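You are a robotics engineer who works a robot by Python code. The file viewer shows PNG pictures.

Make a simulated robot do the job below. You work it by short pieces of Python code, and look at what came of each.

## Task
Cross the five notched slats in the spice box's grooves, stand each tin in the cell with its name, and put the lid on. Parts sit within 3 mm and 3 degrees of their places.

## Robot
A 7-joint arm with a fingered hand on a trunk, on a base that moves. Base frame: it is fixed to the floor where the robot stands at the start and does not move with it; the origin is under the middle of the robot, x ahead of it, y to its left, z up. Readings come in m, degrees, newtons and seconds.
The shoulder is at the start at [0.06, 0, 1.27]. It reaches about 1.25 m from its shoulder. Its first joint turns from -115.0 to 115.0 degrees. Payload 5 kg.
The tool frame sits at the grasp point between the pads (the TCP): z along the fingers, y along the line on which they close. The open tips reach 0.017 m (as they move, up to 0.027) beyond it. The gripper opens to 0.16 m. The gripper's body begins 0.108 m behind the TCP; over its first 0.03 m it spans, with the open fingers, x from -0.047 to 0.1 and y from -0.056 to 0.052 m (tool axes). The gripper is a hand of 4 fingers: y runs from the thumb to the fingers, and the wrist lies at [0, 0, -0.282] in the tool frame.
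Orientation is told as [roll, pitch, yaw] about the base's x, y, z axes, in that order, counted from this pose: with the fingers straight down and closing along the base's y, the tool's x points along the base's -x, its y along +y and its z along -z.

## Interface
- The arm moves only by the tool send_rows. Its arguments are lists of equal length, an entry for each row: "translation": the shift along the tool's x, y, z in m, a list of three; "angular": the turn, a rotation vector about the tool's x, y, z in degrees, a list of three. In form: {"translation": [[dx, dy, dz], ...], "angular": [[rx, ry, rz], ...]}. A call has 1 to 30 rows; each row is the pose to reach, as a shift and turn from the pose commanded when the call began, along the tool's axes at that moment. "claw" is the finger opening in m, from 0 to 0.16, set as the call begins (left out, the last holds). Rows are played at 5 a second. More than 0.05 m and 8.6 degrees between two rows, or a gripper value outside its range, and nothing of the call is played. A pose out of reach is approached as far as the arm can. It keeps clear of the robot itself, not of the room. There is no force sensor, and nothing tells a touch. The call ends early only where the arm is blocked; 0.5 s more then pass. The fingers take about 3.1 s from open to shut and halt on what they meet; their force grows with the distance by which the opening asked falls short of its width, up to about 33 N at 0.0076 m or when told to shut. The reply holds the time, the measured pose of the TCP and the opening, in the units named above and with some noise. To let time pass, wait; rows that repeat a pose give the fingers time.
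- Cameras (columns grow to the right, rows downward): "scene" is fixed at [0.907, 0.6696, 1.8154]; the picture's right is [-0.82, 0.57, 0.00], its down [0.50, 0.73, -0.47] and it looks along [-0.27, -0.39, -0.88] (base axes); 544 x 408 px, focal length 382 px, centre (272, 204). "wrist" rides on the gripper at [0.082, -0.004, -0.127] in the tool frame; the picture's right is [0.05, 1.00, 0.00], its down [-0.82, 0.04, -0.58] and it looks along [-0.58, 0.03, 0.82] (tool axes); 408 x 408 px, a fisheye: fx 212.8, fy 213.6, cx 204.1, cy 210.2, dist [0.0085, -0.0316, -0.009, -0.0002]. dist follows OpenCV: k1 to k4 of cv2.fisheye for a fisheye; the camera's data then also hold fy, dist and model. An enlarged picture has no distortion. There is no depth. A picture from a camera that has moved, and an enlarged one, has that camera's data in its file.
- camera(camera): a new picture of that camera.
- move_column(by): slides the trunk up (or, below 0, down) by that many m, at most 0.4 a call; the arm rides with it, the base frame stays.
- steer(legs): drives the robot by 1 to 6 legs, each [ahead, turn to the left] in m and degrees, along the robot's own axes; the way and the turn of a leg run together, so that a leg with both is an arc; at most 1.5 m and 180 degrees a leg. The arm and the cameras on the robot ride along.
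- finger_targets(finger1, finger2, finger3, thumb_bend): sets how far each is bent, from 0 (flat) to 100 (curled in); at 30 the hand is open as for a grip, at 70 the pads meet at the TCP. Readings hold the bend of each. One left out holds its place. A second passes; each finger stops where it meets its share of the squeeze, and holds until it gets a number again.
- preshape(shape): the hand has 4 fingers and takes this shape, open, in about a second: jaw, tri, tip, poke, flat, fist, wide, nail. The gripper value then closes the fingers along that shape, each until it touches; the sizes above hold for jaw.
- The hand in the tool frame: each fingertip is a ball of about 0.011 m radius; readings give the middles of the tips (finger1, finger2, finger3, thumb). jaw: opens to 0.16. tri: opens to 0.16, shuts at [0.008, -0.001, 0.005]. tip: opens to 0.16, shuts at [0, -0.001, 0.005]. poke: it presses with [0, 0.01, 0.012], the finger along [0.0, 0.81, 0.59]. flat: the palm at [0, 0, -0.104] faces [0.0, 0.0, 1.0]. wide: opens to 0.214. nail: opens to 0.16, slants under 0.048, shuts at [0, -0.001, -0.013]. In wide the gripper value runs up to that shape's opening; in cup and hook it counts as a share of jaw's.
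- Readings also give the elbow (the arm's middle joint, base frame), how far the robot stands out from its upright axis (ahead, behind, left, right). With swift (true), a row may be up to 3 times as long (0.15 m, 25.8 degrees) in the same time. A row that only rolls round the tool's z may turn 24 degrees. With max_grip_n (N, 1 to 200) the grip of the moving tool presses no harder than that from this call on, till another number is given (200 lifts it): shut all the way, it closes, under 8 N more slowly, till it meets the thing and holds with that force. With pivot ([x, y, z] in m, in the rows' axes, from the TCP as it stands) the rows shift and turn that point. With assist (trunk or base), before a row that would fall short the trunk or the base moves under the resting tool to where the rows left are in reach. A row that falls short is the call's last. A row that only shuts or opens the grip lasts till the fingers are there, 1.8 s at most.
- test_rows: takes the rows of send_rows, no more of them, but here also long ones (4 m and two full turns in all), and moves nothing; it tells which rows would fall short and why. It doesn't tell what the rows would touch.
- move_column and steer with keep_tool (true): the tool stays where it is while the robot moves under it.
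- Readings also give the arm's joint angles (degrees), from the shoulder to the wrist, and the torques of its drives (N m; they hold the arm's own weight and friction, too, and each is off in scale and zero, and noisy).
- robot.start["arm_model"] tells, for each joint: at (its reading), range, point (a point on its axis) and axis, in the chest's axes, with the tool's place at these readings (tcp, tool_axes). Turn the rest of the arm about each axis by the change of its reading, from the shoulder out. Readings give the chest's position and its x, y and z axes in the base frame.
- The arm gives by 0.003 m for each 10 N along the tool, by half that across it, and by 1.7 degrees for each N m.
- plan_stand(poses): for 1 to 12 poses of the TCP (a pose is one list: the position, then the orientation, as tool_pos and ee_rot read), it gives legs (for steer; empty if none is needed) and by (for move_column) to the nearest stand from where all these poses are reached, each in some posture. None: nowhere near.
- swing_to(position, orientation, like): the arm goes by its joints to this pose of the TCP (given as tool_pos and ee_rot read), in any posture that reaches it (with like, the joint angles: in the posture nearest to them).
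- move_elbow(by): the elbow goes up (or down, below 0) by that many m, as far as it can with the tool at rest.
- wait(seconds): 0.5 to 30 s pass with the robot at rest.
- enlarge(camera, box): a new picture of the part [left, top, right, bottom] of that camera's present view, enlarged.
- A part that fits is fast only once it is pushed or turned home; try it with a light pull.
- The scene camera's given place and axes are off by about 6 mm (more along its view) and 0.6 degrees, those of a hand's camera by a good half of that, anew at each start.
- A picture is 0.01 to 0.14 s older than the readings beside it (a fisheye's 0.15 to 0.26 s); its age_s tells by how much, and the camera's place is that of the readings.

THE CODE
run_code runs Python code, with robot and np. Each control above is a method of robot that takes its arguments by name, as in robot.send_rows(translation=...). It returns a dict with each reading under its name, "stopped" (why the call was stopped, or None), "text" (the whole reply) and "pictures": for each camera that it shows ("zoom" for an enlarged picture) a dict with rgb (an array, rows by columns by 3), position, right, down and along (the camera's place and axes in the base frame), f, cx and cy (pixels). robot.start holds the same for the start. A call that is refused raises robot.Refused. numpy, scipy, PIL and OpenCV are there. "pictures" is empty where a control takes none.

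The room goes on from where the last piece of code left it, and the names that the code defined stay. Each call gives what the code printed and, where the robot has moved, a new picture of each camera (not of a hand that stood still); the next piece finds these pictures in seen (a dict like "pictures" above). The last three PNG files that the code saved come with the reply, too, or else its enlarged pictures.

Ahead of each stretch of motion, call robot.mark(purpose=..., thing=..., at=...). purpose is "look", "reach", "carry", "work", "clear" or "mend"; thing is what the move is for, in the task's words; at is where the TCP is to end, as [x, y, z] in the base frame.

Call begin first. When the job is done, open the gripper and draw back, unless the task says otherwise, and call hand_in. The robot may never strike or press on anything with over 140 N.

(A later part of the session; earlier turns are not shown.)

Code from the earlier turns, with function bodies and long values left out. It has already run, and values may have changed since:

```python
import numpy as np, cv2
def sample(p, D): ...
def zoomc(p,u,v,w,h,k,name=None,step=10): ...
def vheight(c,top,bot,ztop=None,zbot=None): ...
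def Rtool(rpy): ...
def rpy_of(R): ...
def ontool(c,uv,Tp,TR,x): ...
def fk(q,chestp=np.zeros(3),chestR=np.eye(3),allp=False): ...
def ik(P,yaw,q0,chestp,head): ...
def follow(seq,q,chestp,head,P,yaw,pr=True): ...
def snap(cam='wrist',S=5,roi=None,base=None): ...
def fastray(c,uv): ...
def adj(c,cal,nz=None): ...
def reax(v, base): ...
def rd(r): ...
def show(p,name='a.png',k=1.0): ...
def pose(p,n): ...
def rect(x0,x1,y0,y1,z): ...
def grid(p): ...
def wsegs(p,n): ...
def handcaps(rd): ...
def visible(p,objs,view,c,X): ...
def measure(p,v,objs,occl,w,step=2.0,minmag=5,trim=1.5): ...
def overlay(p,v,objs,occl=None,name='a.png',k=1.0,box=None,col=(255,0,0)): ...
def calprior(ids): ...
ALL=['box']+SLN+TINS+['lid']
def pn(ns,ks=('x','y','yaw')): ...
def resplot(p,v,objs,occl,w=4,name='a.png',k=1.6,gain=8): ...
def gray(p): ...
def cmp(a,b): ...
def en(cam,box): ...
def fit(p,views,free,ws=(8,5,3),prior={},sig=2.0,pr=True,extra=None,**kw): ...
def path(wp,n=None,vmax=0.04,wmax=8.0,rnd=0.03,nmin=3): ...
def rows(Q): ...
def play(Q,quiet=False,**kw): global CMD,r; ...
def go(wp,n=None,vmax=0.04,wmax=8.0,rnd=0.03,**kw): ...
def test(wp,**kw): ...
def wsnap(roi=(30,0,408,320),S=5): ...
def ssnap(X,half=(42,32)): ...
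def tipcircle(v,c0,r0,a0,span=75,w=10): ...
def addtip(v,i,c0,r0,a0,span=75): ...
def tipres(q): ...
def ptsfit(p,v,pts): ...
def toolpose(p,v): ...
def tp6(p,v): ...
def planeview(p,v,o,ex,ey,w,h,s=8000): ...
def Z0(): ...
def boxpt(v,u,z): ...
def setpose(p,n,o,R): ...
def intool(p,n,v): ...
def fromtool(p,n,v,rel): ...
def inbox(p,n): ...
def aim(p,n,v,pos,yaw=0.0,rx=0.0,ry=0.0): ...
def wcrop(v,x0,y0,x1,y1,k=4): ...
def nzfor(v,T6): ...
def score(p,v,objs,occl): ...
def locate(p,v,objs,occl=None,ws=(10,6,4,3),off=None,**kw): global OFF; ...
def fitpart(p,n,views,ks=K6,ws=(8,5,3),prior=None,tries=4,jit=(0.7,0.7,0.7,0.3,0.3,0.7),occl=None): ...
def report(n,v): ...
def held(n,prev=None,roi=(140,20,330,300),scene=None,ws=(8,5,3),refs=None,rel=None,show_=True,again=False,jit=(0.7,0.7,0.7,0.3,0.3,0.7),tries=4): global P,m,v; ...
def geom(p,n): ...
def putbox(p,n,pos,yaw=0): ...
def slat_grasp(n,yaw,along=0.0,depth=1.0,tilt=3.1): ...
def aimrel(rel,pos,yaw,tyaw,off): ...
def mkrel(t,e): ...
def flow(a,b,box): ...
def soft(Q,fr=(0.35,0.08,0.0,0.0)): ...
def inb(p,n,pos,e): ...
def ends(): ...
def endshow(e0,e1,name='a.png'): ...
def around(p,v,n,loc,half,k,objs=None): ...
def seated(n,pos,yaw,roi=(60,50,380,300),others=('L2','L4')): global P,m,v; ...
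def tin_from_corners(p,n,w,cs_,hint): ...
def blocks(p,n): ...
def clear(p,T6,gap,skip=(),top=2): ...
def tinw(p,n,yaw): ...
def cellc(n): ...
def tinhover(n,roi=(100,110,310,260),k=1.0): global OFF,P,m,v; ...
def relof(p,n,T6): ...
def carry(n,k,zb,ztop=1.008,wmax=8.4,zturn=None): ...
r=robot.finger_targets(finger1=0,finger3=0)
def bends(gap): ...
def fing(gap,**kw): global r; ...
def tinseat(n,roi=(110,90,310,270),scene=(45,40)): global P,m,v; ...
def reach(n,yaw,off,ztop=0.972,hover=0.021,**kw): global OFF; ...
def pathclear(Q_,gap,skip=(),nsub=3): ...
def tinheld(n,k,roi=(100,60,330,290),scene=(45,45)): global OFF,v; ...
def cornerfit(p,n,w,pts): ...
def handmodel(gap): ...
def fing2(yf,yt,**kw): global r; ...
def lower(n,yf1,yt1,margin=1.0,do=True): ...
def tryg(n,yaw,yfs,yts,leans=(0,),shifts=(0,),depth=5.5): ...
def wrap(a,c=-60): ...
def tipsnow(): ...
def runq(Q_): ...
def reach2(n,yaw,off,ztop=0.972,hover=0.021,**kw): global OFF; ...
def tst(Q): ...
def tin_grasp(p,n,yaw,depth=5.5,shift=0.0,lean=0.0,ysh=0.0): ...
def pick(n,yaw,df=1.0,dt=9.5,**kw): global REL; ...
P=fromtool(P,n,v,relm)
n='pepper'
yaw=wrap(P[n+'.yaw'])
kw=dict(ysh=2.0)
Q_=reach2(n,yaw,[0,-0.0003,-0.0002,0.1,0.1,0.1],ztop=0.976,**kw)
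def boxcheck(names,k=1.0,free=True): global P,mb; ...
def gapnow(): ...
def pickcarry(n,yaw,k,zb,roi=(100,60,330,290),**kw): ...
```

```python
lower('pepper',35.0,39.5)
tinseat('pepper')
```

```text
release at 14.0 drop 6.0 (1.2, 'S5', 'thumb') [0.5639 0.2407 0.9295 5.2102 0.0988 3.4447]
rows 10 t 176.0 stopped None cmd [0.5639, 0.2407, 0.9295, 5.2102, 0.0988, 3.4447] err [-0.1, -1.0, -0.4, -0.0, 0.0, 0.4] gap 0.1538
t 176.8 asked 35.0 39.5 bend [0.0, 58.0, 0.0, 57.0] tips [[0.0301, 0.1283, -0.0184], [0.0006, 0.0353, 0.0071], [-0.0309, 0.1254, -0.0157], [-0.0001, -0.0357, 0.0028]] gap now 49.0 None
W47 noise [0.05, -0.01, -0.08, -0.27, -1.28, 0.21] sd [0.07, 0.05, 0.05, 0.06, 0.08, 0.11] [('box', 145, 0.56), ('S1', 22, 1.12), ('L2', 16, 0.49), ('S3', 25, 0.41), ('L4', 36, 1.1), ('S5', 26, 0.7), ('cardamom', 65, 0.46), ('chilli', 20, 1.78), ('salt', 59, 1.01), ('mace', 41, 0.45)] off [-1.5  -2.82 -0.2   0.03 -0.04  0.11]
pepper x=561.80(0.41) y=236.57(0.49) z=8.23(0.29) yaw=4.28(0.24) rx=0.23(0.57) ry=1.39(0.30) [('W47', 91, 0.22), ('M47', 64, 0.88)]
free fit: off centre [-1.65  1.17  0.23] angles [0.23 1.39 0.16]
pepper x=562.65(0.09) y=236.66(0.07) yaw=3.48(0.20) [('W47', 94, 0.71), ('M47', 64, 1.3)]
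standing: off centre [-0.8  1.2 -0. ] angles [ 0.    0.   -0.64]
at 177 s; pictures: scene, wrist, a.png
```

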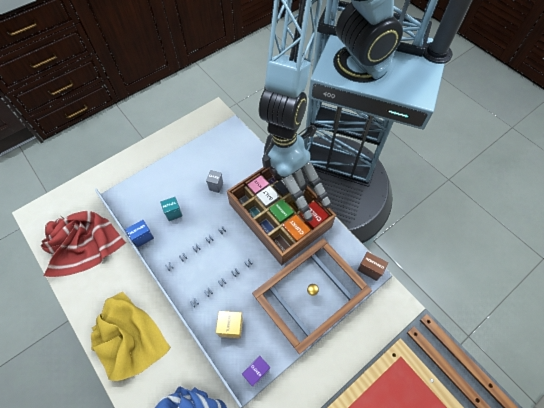

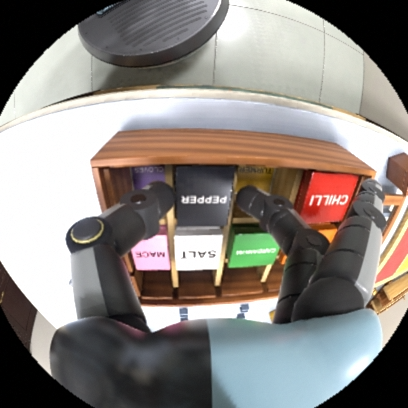

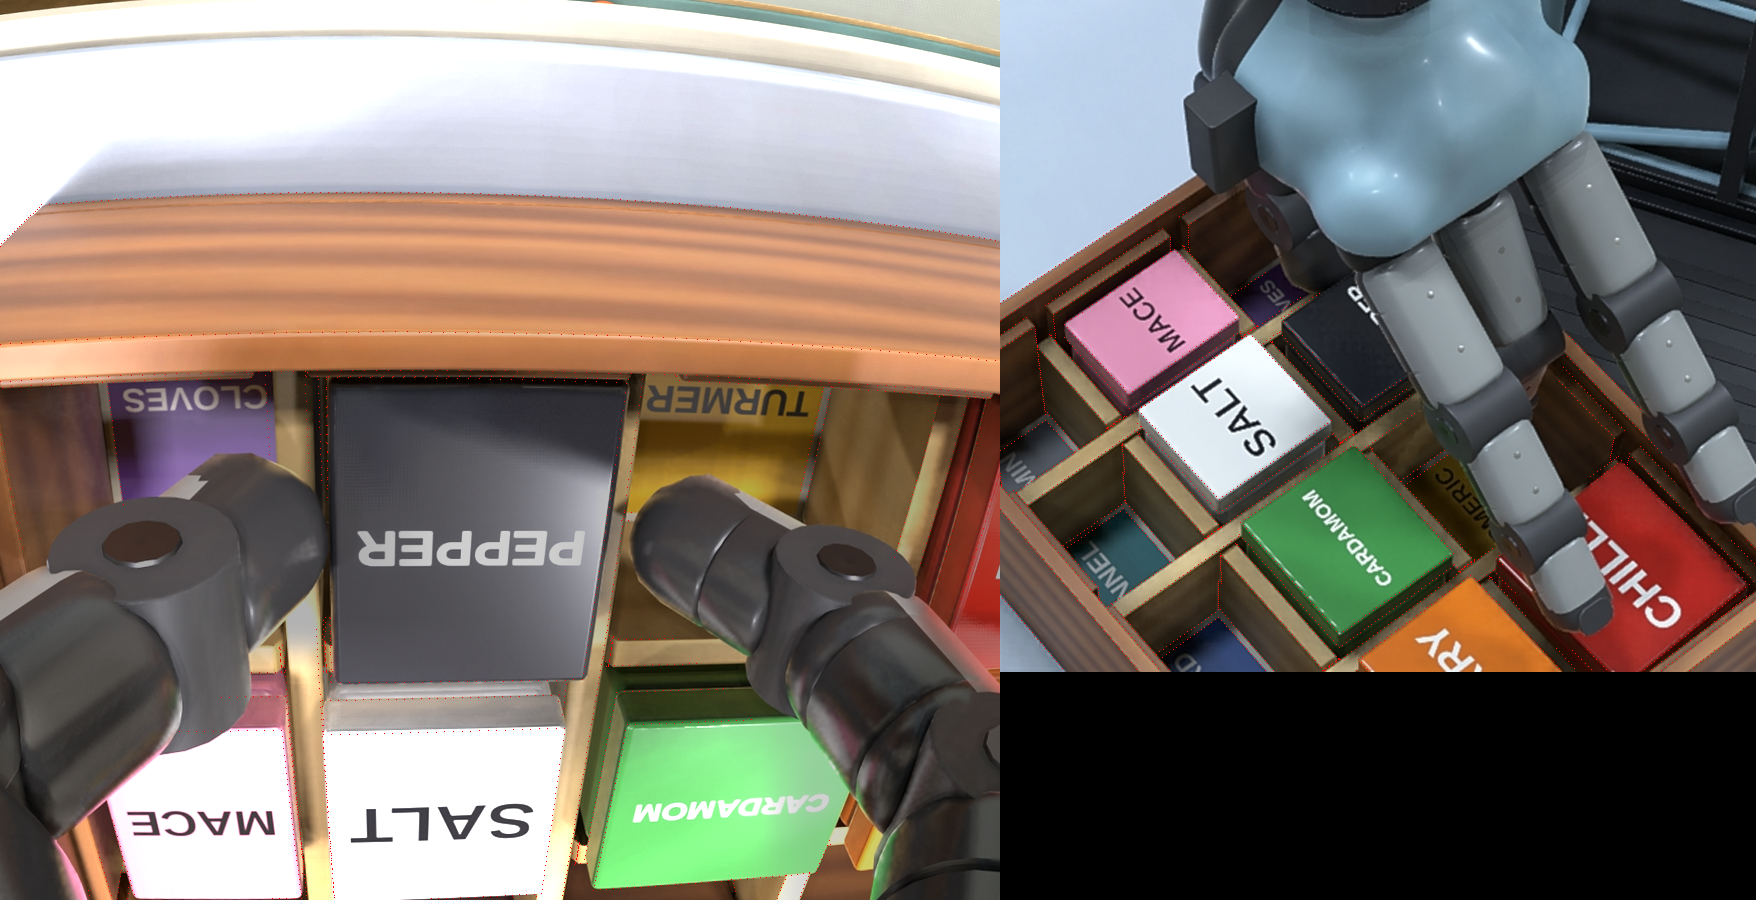

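```python
def gohover(n,yaw,off,ztop=0.972,**kw):
    print(clear(P,tin_grasp(P,n,yaw,**kw),tipsnow(),top=3))
    Q_=reach2(n,yaw,off,ztop=ztop,**kw);pathclear(Q_,tipsnow());runq(Q_);tinhover(n)
n='fennel';yaw=wrap(P[n+'.yaw']);kw=dict()
gohover(n,yaw,[-0.0003,0.0003,-0.0002,0.1,0.1,0.1],**kw)
```

```text
[(1.4, 'fennel', 'thumb'), (8.7, 'mustard', 'spare'), (33.3, 'box', 'spare')]
[   0.8567    0.1093    0.9159    2.2243   -0.1    -101.0695]
19 rows; least room [(-2.2, 'pepper', 'thumb', 1)] mid [(19.4, 'box', 'thumb', 7)]
rows 19 t 180.8 stopped None cmd [0.8567, 0.1093, 0.9369, 2.2243, -0.1, -101.0695] err [0.1, 0.2, -1.2, 0.1, -0.1, 0.3] gap 0.1579
  tips [[0.0301, 0.1283, -0.0184], [-0.0003, 0.0362, 0.0062], [-0.0309, 0.1254, -0.0157], [-0.0003, -0.0401, 0.0036]] bend [0.0, 57.0, 0.0, 56.0] 
  q [30.9, 34.8, -1.1, 102.2, -0.2, 40.8, 14.1] tau [-0.5, -37.12, -0.18, -12.61, -0.06, -0.57, -0.12] trunk [-0.495, 0.495]
scene: moved [ 0.78 -0.82  0.85] [('M48', 'fennel', 69, 0.54)]
W48 noise [-0.0, -0.0, -0.05, -1.68, 1.09, 1.16] sd [0.11, 0.09, 0.07, 0.1, 0.14, 0.21] [('cumin', 3, 1.06), ('fennel', 76, 0.66), ('mustard', 59, 0.32)] off [-1.61  1.18  0.52  0.16 -0.12  0.1 ]
in box [230.3, -188.3, 0.0] [0.0, 0.0, -105.09]
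in tool [-0.32, -2.64, 76.72] [-2.39, -0.22, -179.99]
at 181 s; pictures: scene, wrist, a.png
```

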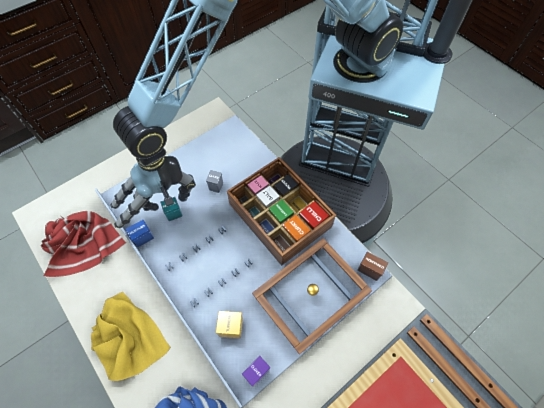

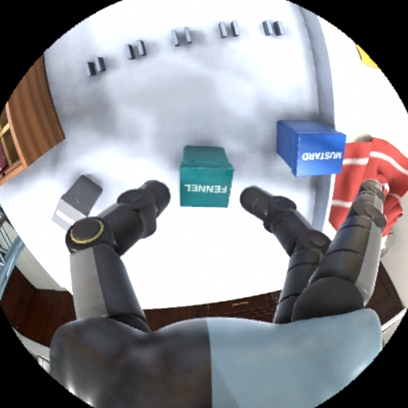

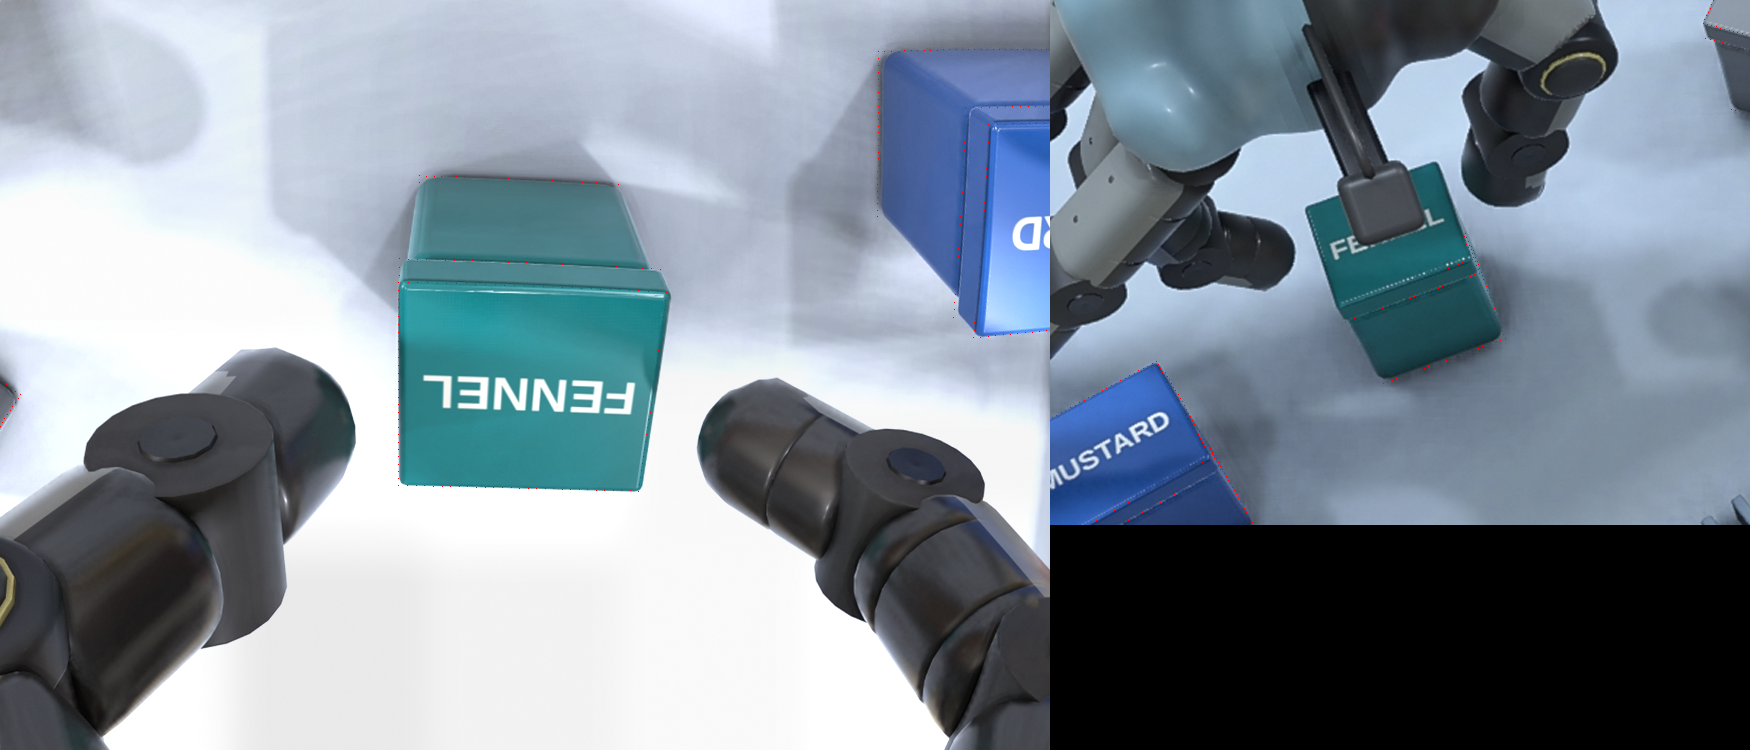

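```python
pickcarry('fennel',yaw,0,68,**kw)
```

```text
rows 5 t 182.1 stopped None cmd [0.858, 0.1084, 0.9155, 2.2422, 0.06, -101.0683] err [1.5, -0.6, -0.6, 0.1, -0.3, 0.3] gap 0.1579
t 183.1 asked 22.3 30.8 bend [0.0, 60.0, 0.0, 60.0] tips [[0.0301, 0.1283, -0.0184], [-0.0005, 0.0298, 0.0074], [-0.0309, 0.1254, -0.0157], [-0.0002, -0.0336, 0.0037]] gap now 41.4 None
[ 0.6765  0.2467  0.9839  2.2243 -0.1     3.9707]
21
rows 21 t 187.5 stopped None cmd [0.6765, 0.2467, 0.9839, 2.2243, -0.1, 3.9707] err [-1.1, -0.8, -0.1, 0.2, 0.2, -0.1] gap 0.1502
  tips [[0.0301, 0.1283, -0.0184], [-0.0005, 0.0294, 0.0085], [-0.0309, 0.1254, -0.0157], [-0.0001, -0.0323, 0.0046]] bend [0.0, 60.0, 0.0, 61.0] 
  q [39.9, 20.6, 26.6, 122.8, -11.1, 38.5, -65.3] tau [-0.73, -25.53, 2.94, -11.61, 0.23, -0.44, -0.03] trunk [-0.495, 0.495]
W49 noise [0.01, -0.05, 0.03, -1.14, -1.18, 0.78] sd [0.06, 0.05, 0.02, 0.08, 0.08, 0.09] [('box', 398, 0.46), ('S1', 44, 1.24), ('L2', 101, 0.54), ('S3', 72, 0.68), ('L4', 199, 1.03), ('S5', 49, 1.01), ('cardamom', 108, 0.51), ('curry', 81, 0.53), ('chilli', 46, 1.36), ('salt', 79, 1.03), ('mace', 83, 0.66), ('pepper', 36, 1.36)] off [-1.7  -1.86 -0.21  0.18  0.06 -0.03]
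fennel x=675.37(0.15) y=244.22(0.34) z=68.99(0.25) yaw=3.49(0.24) rx=-1.84(0.37) ry=-0.40(0.12) [('W49', 110, 0.28), ('M49', 28, 0.6)]
in box [60.26, -41.22, 68.99] [-1.84, -0.4, -0.64]
in tool [-0.49, -2.97, 53.97] [-4.24, 0.39, -179.56]
off centre [0.46 0.64] planned in tool [-0.   -3.13 54.97]
at 188 s; pictures: scene, wrist, a.png
```

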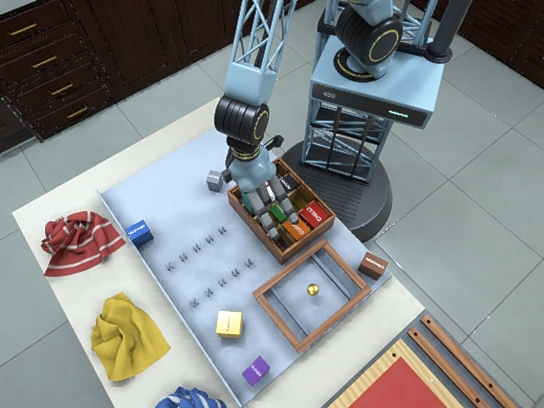

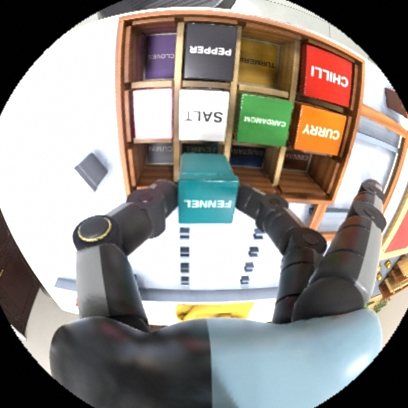

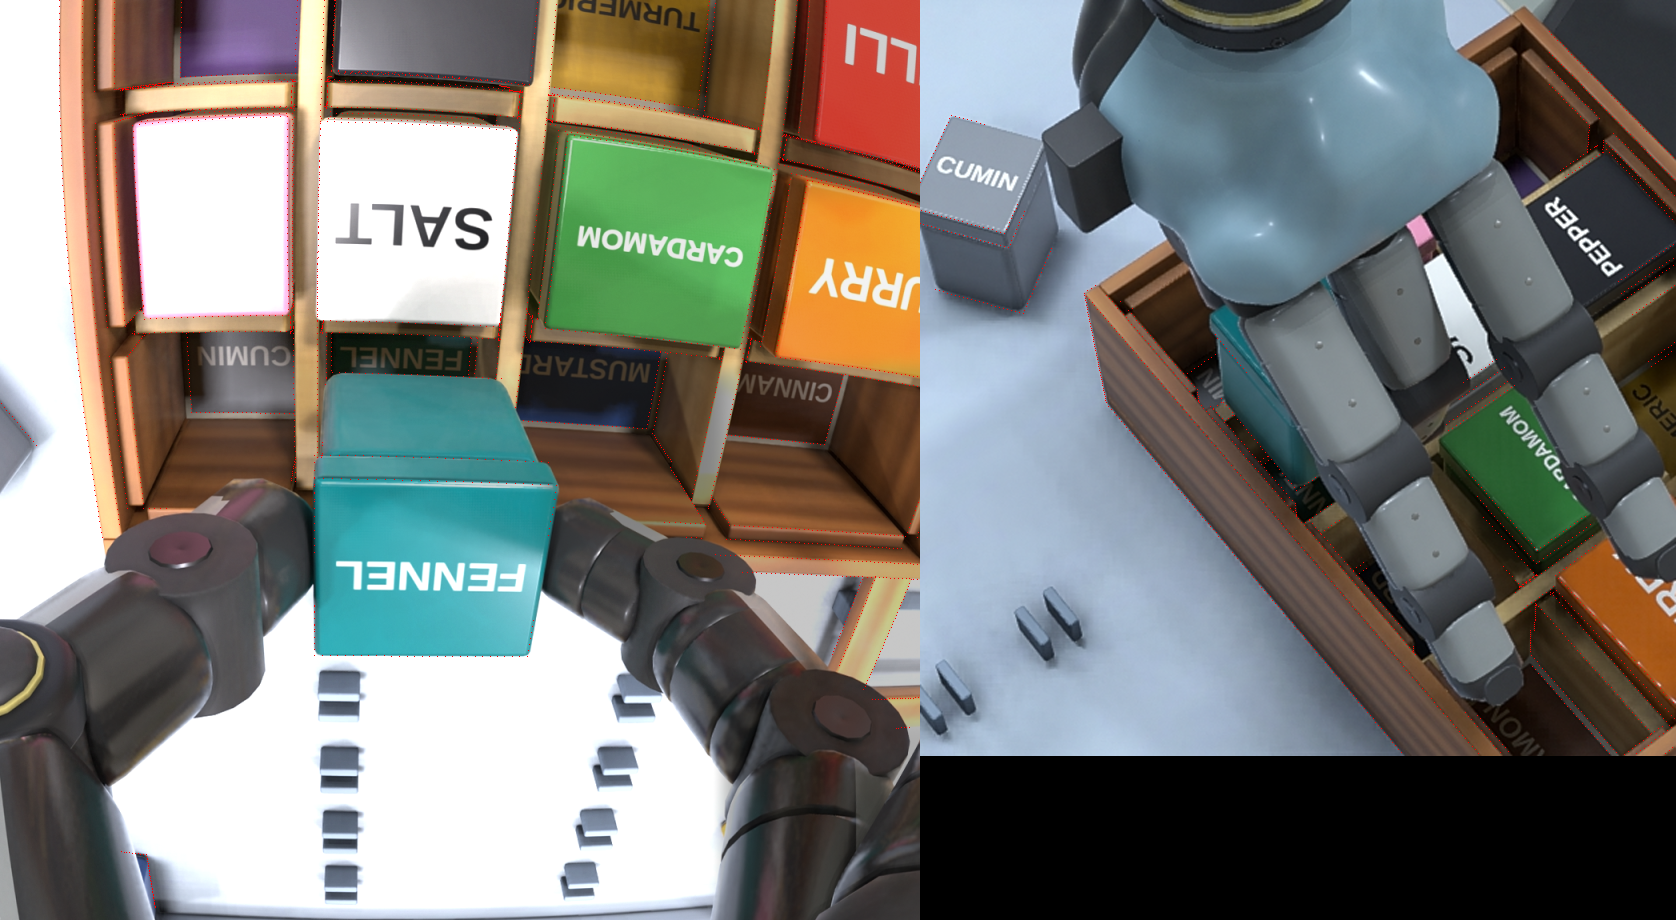

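```python
lower('fennel',40.0,41.5)
tinseat('fennel')
```

```text
release at 15.0 drop 7.0 (1.2, 'S5', 'thumb') [0.6766 0.2444 0.9299 4.0672 0.2885 4.6154]
rows 10 t 189.7 stopped None cmd [0.6766, 0.2444, 0.9299, 4.0672, 0.2885, 4.6154] err [0.8, -0.5, 0.4, -0.1, -0.1, 0.1] gap 0.1502
t 190.9 asked 40.0 41.5 bend [0.0, 55.0, 0.0, 55.0] tips [[0.0301, 0.1283, -0.0184], [0.0, 0.0398, 0.0062], [-0.0309, 0.1254, -0.0157], [-0.0002, -0.0431, 0.004]] gap now 60.9 None
W50 noise [-0.0, -0.02, 0.07, -0.56, -0.67, -0.3] sd [0.07, 0.07, 0.03, 0.04, 0.04, 0.08] [('box', 153, 0.78), ('S1', 20, 1.01), ('L2', 61, 1.09), ('S3', 28, 0.48), ('L4', 40, 1.7), ('S5', 56, 1.11), ('cardamom', 80, 0.77), ('salt', 95, 0.75), ('mace', 78, 0.55)] off [-1.3  -2.03 -0.57 -0.05 -0.16  0.13]
fennel x=675.10(0.46) y=243.80(0.41) z=8.10(0.30) yaw=4.74(0.23) rx=0.26(0.46) ry=0.30(0.36) [('W50', 113, 0.22)]
free fit: off centre [0.16 0.24 0.1 ] angles [0.26 0.3  0.62]
fennel x=675.44(0.07) y=243.61(0.05) yaw=4.62(0.20) [('W50', 113, 0.3)]
standing: off centre [ 0.48  0.03 -0.  ] angles [0.  0.  0.5]
at 191 s; pictures: scene, wrist, a.png
```

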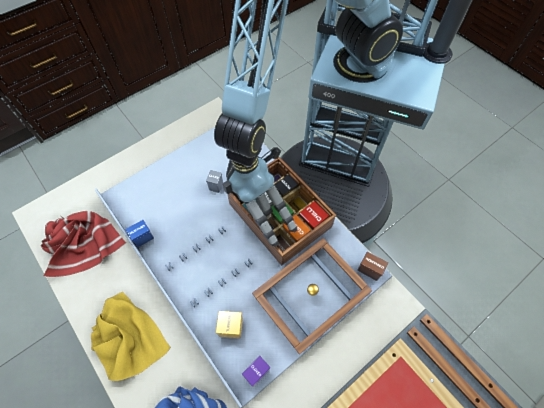

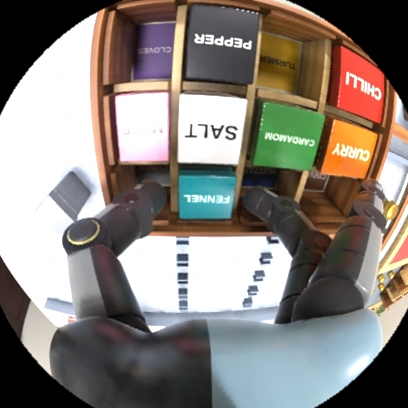

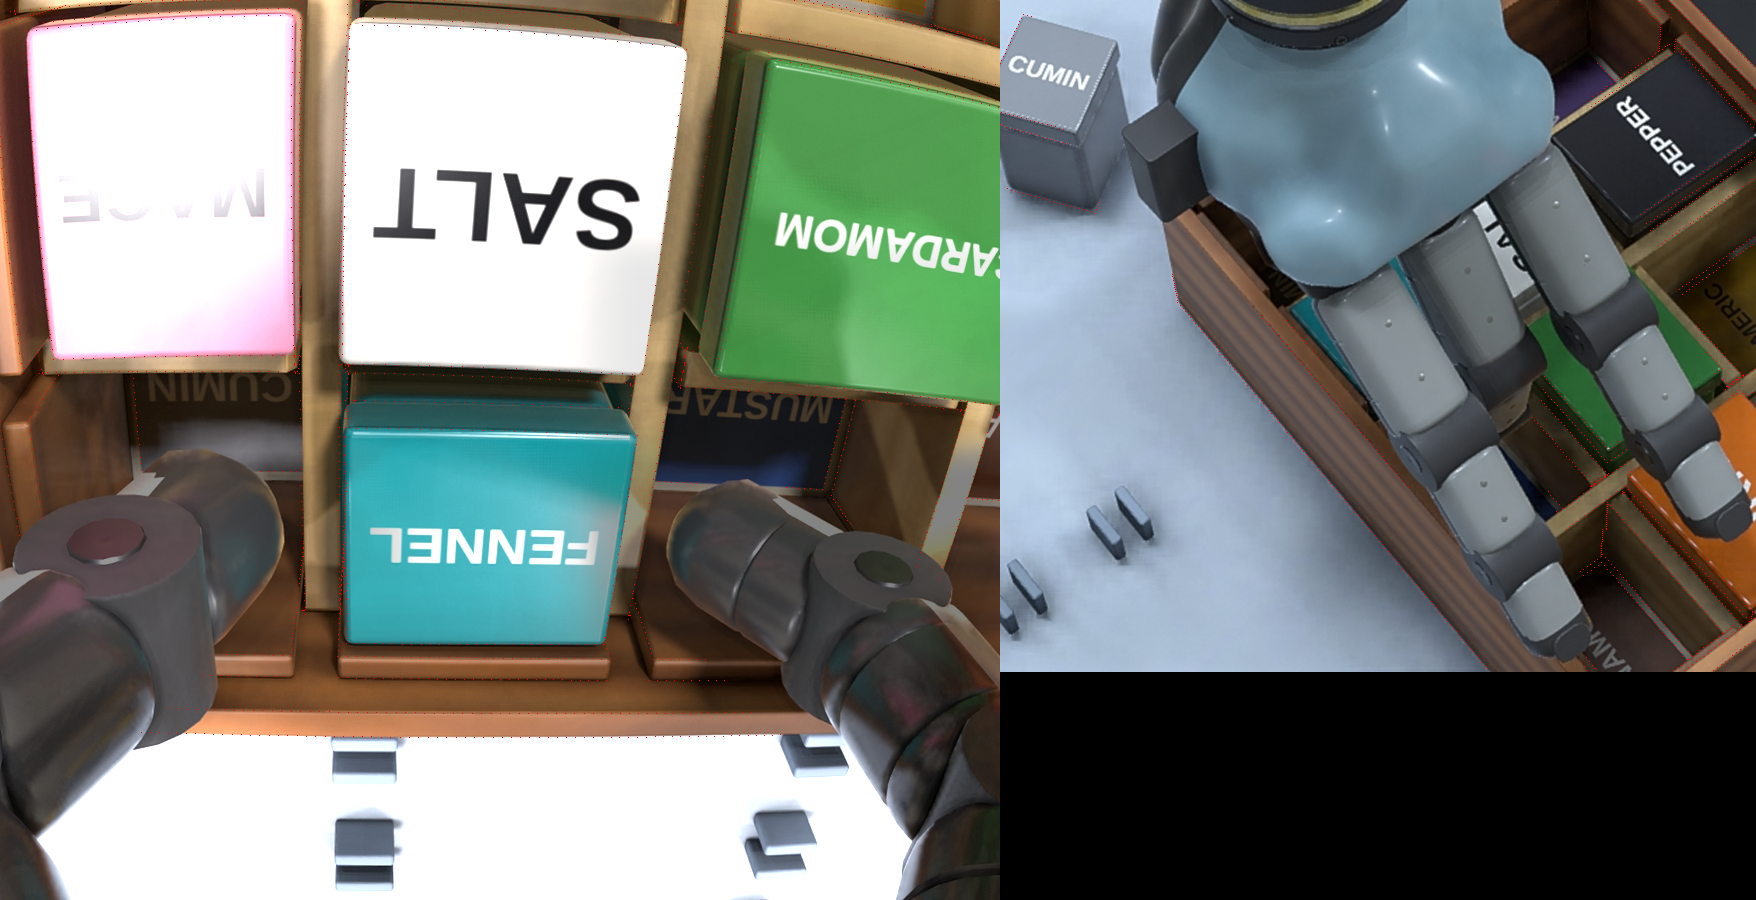

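```python
n='turmeric';yaw=wrap(P[n+'.yaw']);kw=dict(depth=5.0)
gohover(n,yaw,[-0.0015,-0.0008,-0.0002,0.1,0.1,0.1],**kw)
```

```text
[(4.6, 'turmeric', 'finger'), (18.3, 'cloves', 'spare'), (35.5, 'box', 'spare')]
[  0.8868   0.4654   0.9164   1.9571  -0.1    -38.4051]
15 rows; least room [(8.2, 'S5', 'thumb', 1)] mid [(15.7, 'box', 'thumb', 3)]
rows 15 t 194.1 stopped None cmd [0.8868, 0.4654, 0.9374, 1.9571, -0.1, -38.4051] err [-0.4, 0.1, -0.7, -0.2, 0.1, 0.2] gap 0.1604
  tips [[0.0301, 0.1283, -0.0184], [0.0, 0.0398, 0.0062], [-0.0309, 0.1254, -0.0157], [-0.0002, -0.0431, 0.004]] bend [0.0, 55.0, 0.0, 55.0] 
  q [13.4, 47.8, 11.9, 77.7, -10.0, 53.8, -16.6] tau [-0.74, -45.51, 3.2, -13.94, 0.01, -0.52, 0.02] trunk [-0.495, 0.495]
scene: hidden
W51 noise [0.03, 0.06, 0.03, -1.36, -0.87, 1.2] sd [0.09, 0.1, 0.08, 0.11, 0.1, 0.21] [('cloves', 18, 0.39), ('turmeric', 101, 0.7), ('lid', 10, 1.45)] off [-2.84 -1.16 -0.15 -0.03  0.25  0.12]
in box [284.88, 162.81, 0.0] [0.0, 0.0, -42.43]
in tool [-1.03, -2.39, 76.56] [-1.93, 0.15, -179.98]
at 194 s; pictures: scene, wrist, a.png
```

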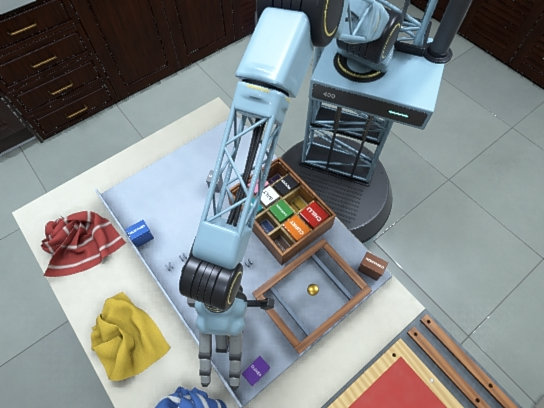

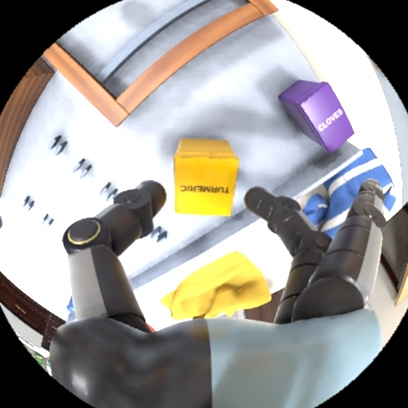

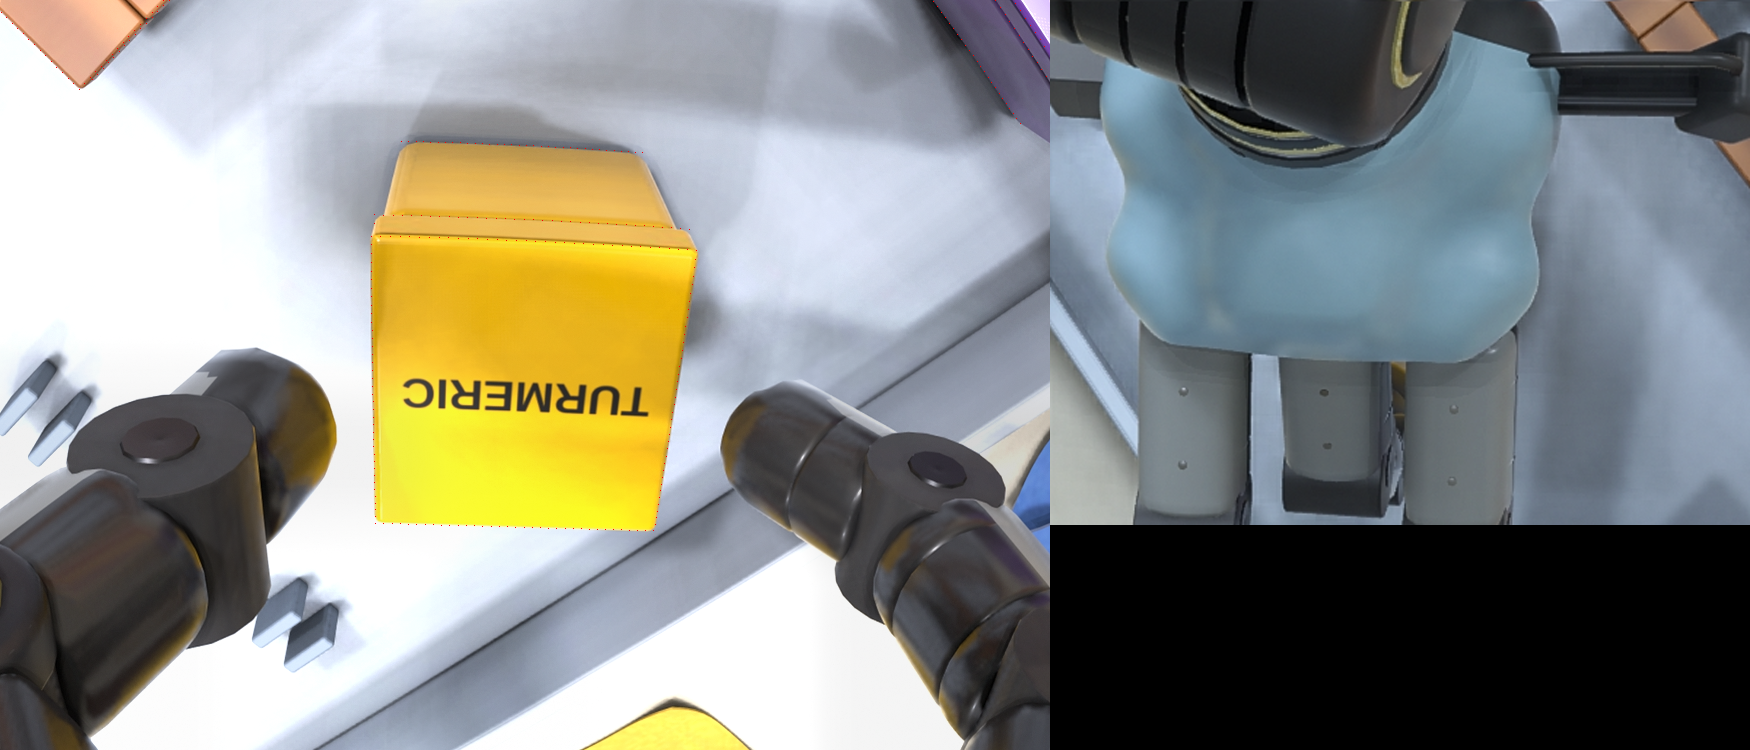

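```python
kw=dict(depth=4.5)
pickcarry('turmeric',yaw,0,68,**kw)
```

```text
rows 5 t 195.3 stopped None cmd [0.8882, 0.4657, 0.9168, 2.0698, -0.1233, -38.4251] err [0.7, 0.5, -0.9, -0.3, 0.1, 0.2] gap 0.1604
t 196.5 asked 26.3 34.8 bend [0.0, 58.0, 0.0, 58.0] tips [[0.0301, 0.1283, -0.0184], [0.0008, 0.0345, 0.0074], [-0.0309, 0.1254, -0.0157], [0.0, -0.0361, 0.0039]] gap now 48.6 None
[ 0.5611  0.2944  0.9849  1.9571 -0.1     3.9707]
19
rows 19 t 200.4 stopped None cmd [0.5611, 0.2944, 0.9849, 1.9571, -0.1, 3.9707] err [-1.2, -1.2, -0.5, -0.2, -0.1, 0.2] gap 0.1546
  tips [[0.0301, 0.1283, -0.0184], [0.0002, 0.0328, 0.007], [-0.0309, 0.1254, -0.0157], [0.0003, -0.0375, 0.0035]] bend [0.0, 59.0, 0.0, 57.0] 
  q [29.0, 12.1, 24.8, 134.6, -6.2, 33.7, -58.8] tau [-0.38, -20.16, 1.63, -11.25, 0.11, -0.29, -0.03] trunk [-0.495, 0.495]
W52 noise [-0.0, 0.02, 0.04, 0.7, -3.25, -0.57] sd [0.05, 0.04, 0.03, 0.06, 0.11, 0.1] [('box', 491, 0.32), ('S1', 44, 0.74), ('L2', 9, 0.47), ('S3', 30, 0.32), ('L4', 31, 0.14), ('S5', 5, 0.57), ('cardamom', 17, 0.12), ('curry', 14, 0.94), ('chilli', 51, 0.57), ('salt', 19, 0.7), ('mace', 14, 1.83), ('pepper', 54, 1.82), ('fennel', 59, 0.2)] off [-1.34 -3.18 -1.22 -0.07  0.07  0.18]
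turmeric x=560.97(0.13) y=289.49(0.23) z=68.82(0.14) yaw=3.81(0.14) rx=-2.25(0.26) ry=-0.39(0.12) [('W52', 131, 0.51), ('M52', 108, 0.32)]
in box [-50.59, 12.16, 68.82] [-2.25, -0.39, -0.31]
in tool [-1.1, -3.59, 54.11] [-4.14, 0.37, -179.67]
off centre [ 1.33 -1.78] planned in tool [-0.   -2.93 55.98]
at 200 s; pictures: scene, wrist, a.png
```

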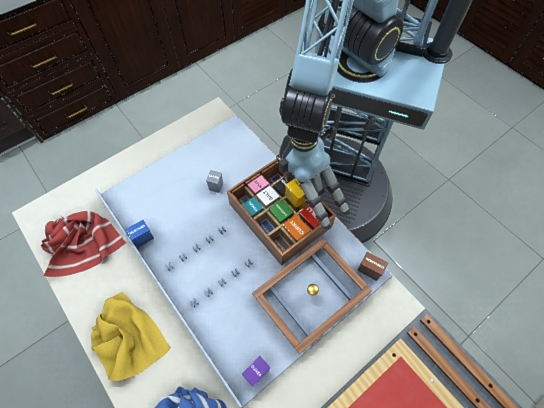

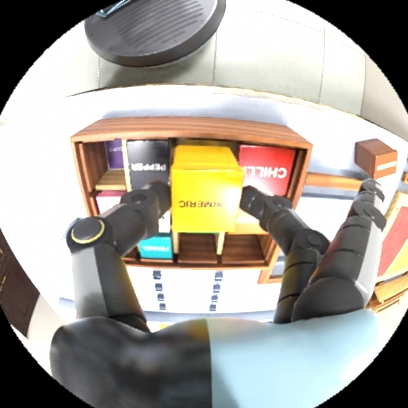

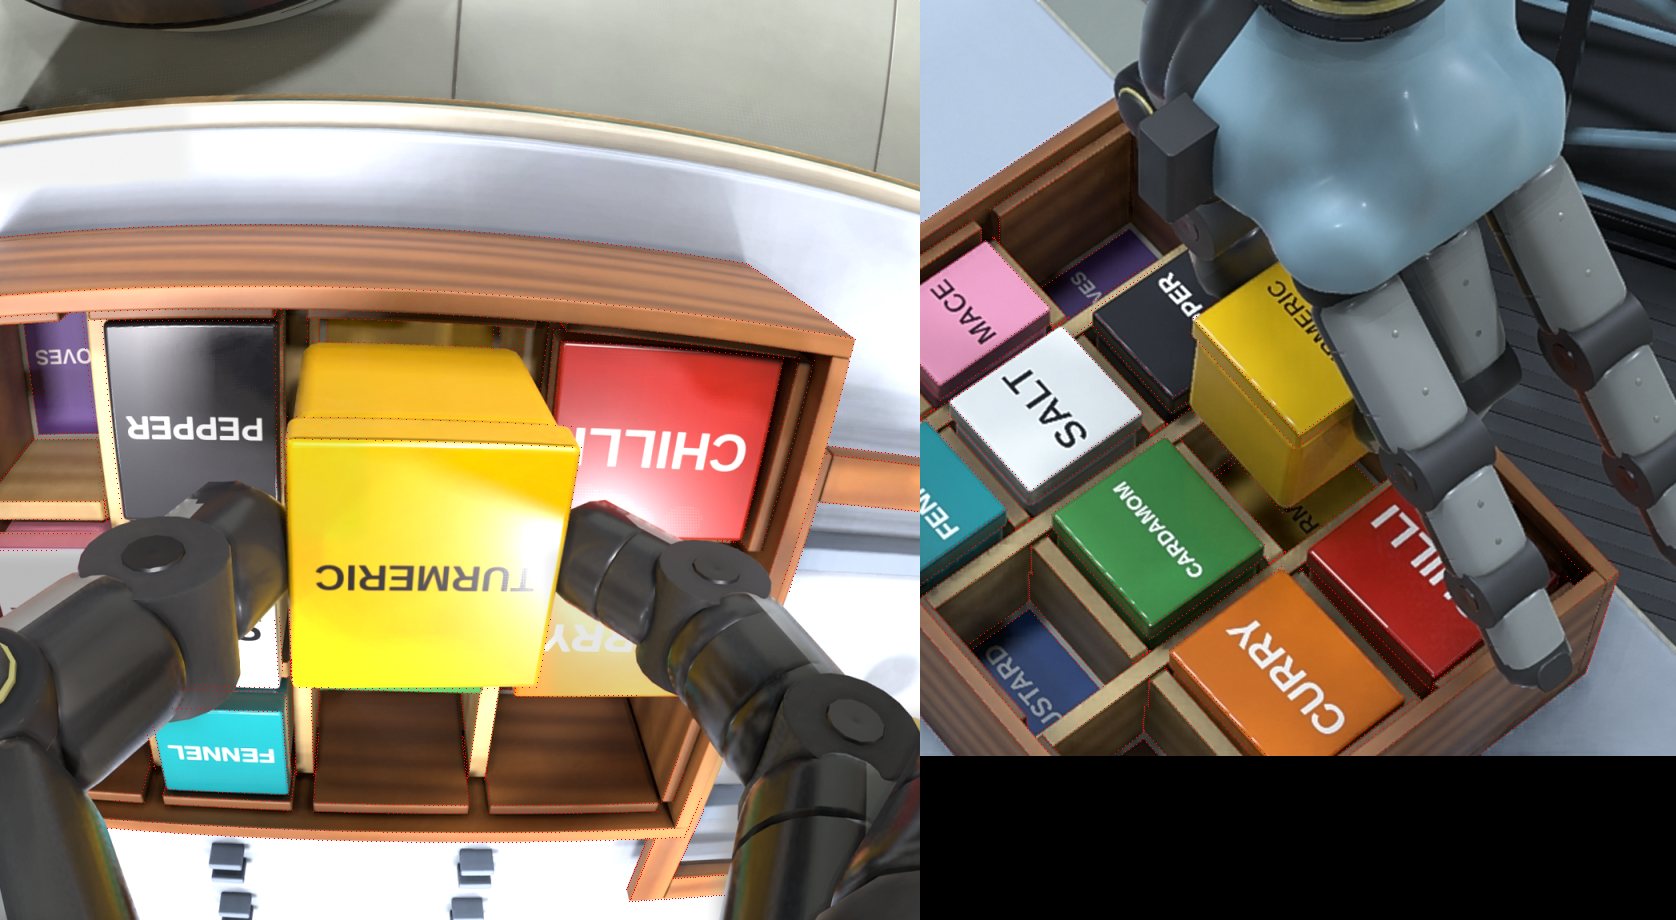

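```python
lower('turmeric',40.0,42.5,margin=1.2)
tinseat('turmeric')
```

```text
release at 29.5 drop 21.5 (1.2, 'pepper', 'thumb') [0.5601 0.294  0.9456 4.2076 0.2808 4.2919]
rows 8 t 202.5 stopped None cmd [0.5601, 0.294, 0.9456, 4.2076, 0.2808, 4.2919] err [-0.4, -0.2, 1.5, -0.3, -0.2, -0.1] gap 0.1549
t 203.8 asked 40.0 42.5 bend [0.0, 55.0, 0.0, 57.0] tips [[0.0301, 0.1283, -0.0184], [-0.0001, 0.0395, 0.0081], [-0.0309, 0.1254, -0.0157], [0.0008, -0.0404, 0.0046]] gap now 57.9 None
W53 noise [0.05, 0.08, -0.11, -1.11, -1.95, 0.88] sd [0.06, 0.05, 0.03, 0.05, 0.08, 0.11] [('box', 151, 0.29), ('S1', 53, 0.69), ('L2', 21, 0.8), ('S3', 35, 0.28), ('L4', 14, 2.0), ('S5', 5, 0.14), ('cardamom', 94, 0.48), ('curry', 54, 0.34), ('chilli', 55, 1.22), ('salt', 48, 0.97), ('pepper', 39, 2.04), ('fennel', 44, 0.66)] off [-0.99 -4.1   2.15 -0.67 -0.17 -0.16]
turmeric x=558.60(0.31) y=291.58(0.39) z=8.23(0.20) yaw=4.19(0.18) rx=-0.60(0.44) ry=1.02(0.26) [('W53', 125, 0.33), ('M53', 79, 0.35)]
free fit: off centre [-0.89  0.47  0.23] angles [-0.6   1.02  0.07]
turmeric x=559.40(0.08) y=292.29(0.05) yaw=4.39(0.18) [('W53', 101, 0.31), ('M53', 78, 0.28)]
standing: off centre [-0.04  1.12 -0.  ] angles [0.   0.   0.27]
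at 204 s; pictures: scene, wrist, a.png
```

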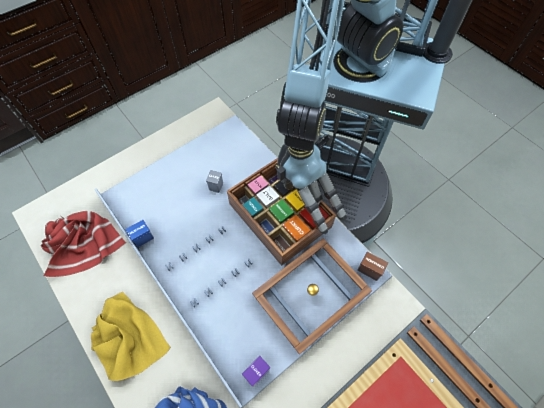

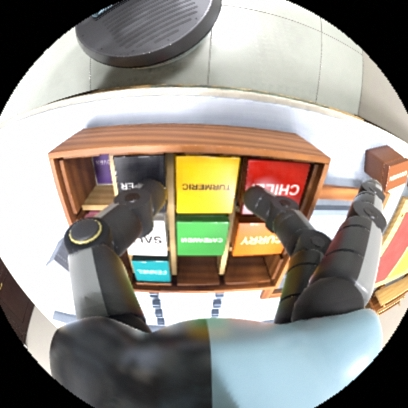

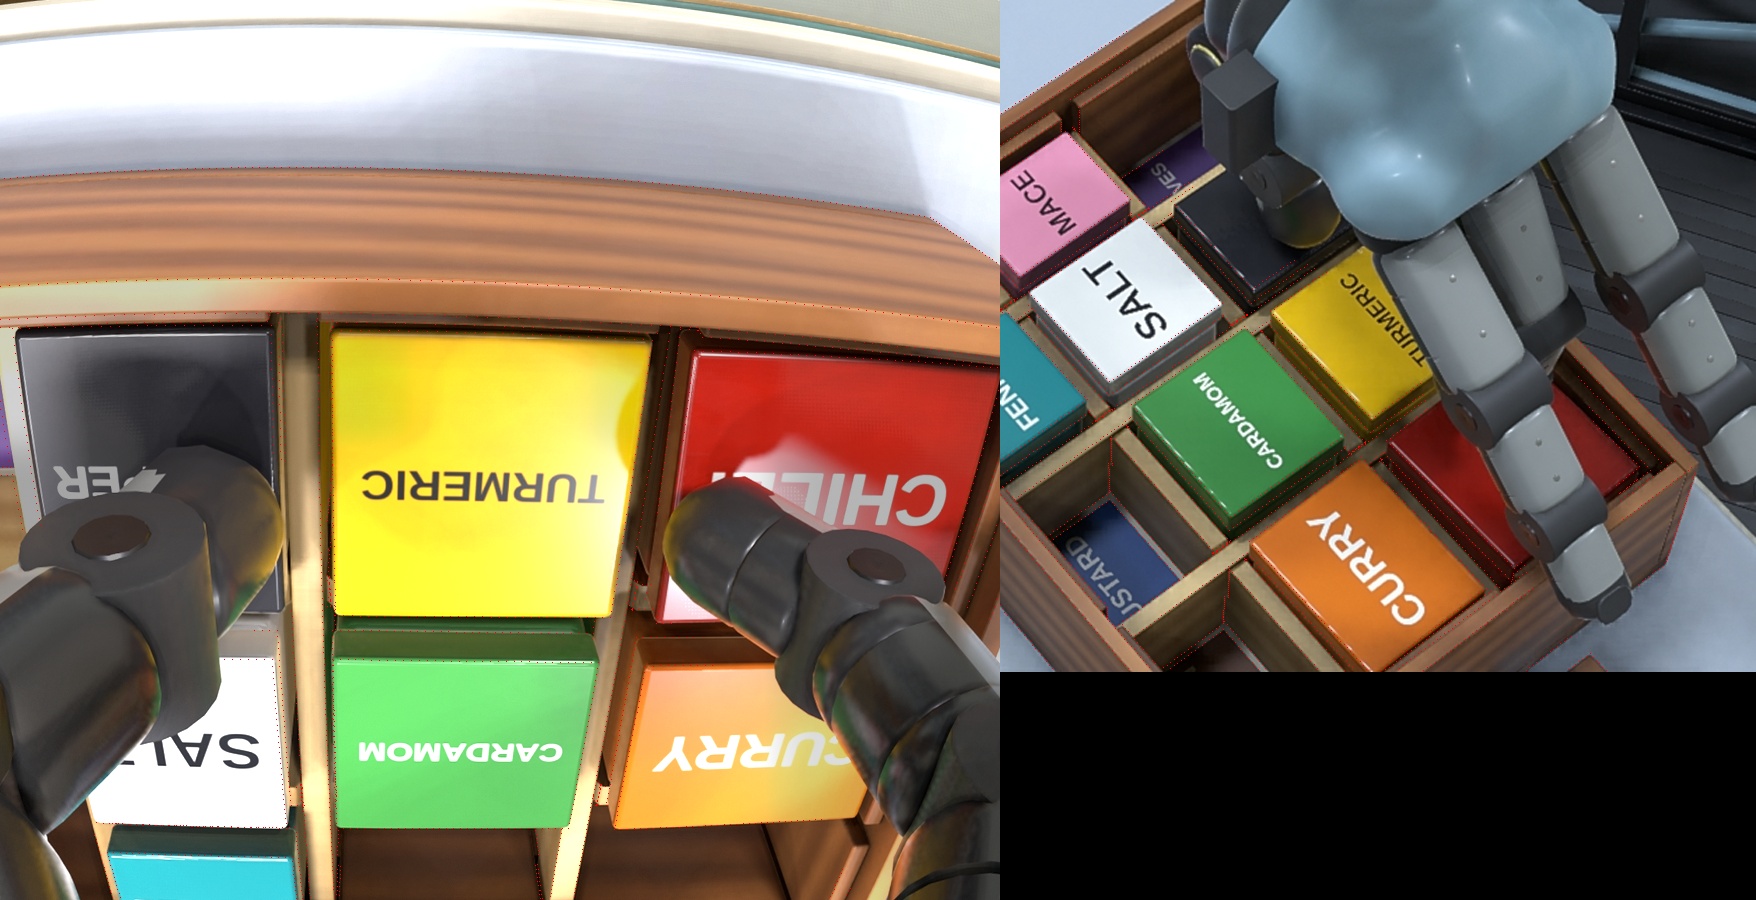

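```python
_hm0=handmodel
def handmodel(gap):
    X,Rr,nm=_hm0(gap)
    if np.ndim(gap):yf,yt,zf,zt=gap
    else:yf,yt,zf,zt=gap/2+10.3,gap/2+12.6,6.3,3.8
    return np.vstack([X,[0,-yt-2,zt+12],[0,yf+2,zf+10]]),np.r_[Rr,4,4],nm+['thumbnail','fingernail']
n='mustard';yaw=wrap(P[n+'.yaw']);kw=dict(depth=4.5)
gohover(n,yaw,[-0.002,0.001,-0.0002,0.1,0.1,0.1],ztop=0.976,**kw)
```

```text
[(2.0, 'mustard', 'thumb'), (7.8, 'box', 'fingernail'), (149.2, 'cumin', 'thumb')]
[  0.9614   0.1277   0.9169   1.9571  -0.1    -90.6015]
18 rows; least room [(-0.3, 'pepper', 'thumbnail', 1)] mid [(17.6, 'box', 'thumbnail', 7)]
rows 18 t 207.6 stopped None cmd [0.9614, 0.1277, 0.9379, 1.9571, -0.1, -90.6015] err [0.6, 0.2, -0.0, 0.0, -0.2, 0.2] gap 0.1621
  tips [[0.0301, 0.1283, -0.0184], [0.0002, 0.0397, 0.007], [-0.0309, 0.1254, -0.0157], [0.0002, -0.0451, 0.0038]] bend [0.0, 55.0, 0.0, 54.0] 
  q [28.4, 44.7, -3.8, 82.9, 2.9, 50.6, 2.4] tau [-0.79, -43.71, -0.78, -13.36, 0.0, -0.52, -0.09] trunk [-0.495, 0.495]
scene: moved [ 0.55 -0.65 -0.31] [('M54', 'mustard', 82, 0.32)]
W54 noise [0.05, -0.0, 0.0, -1.07, 1.35, 1.14] sd [0.11, 0.12, 0.11, 0.11, 0.2, 0.38] [('mustard', 89, 0.48)] off [-1.28  2.33  0.14  0.03 -0.14  0.14]
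in box [334.3, -176.76, 0.0] [0.0, 0.0, -94.62]
in tool [-1.01, -4.31, 77.29] [-1.99, -0.24, -179.95]
at 208 s; pictures: scene, wrist, a.png
```

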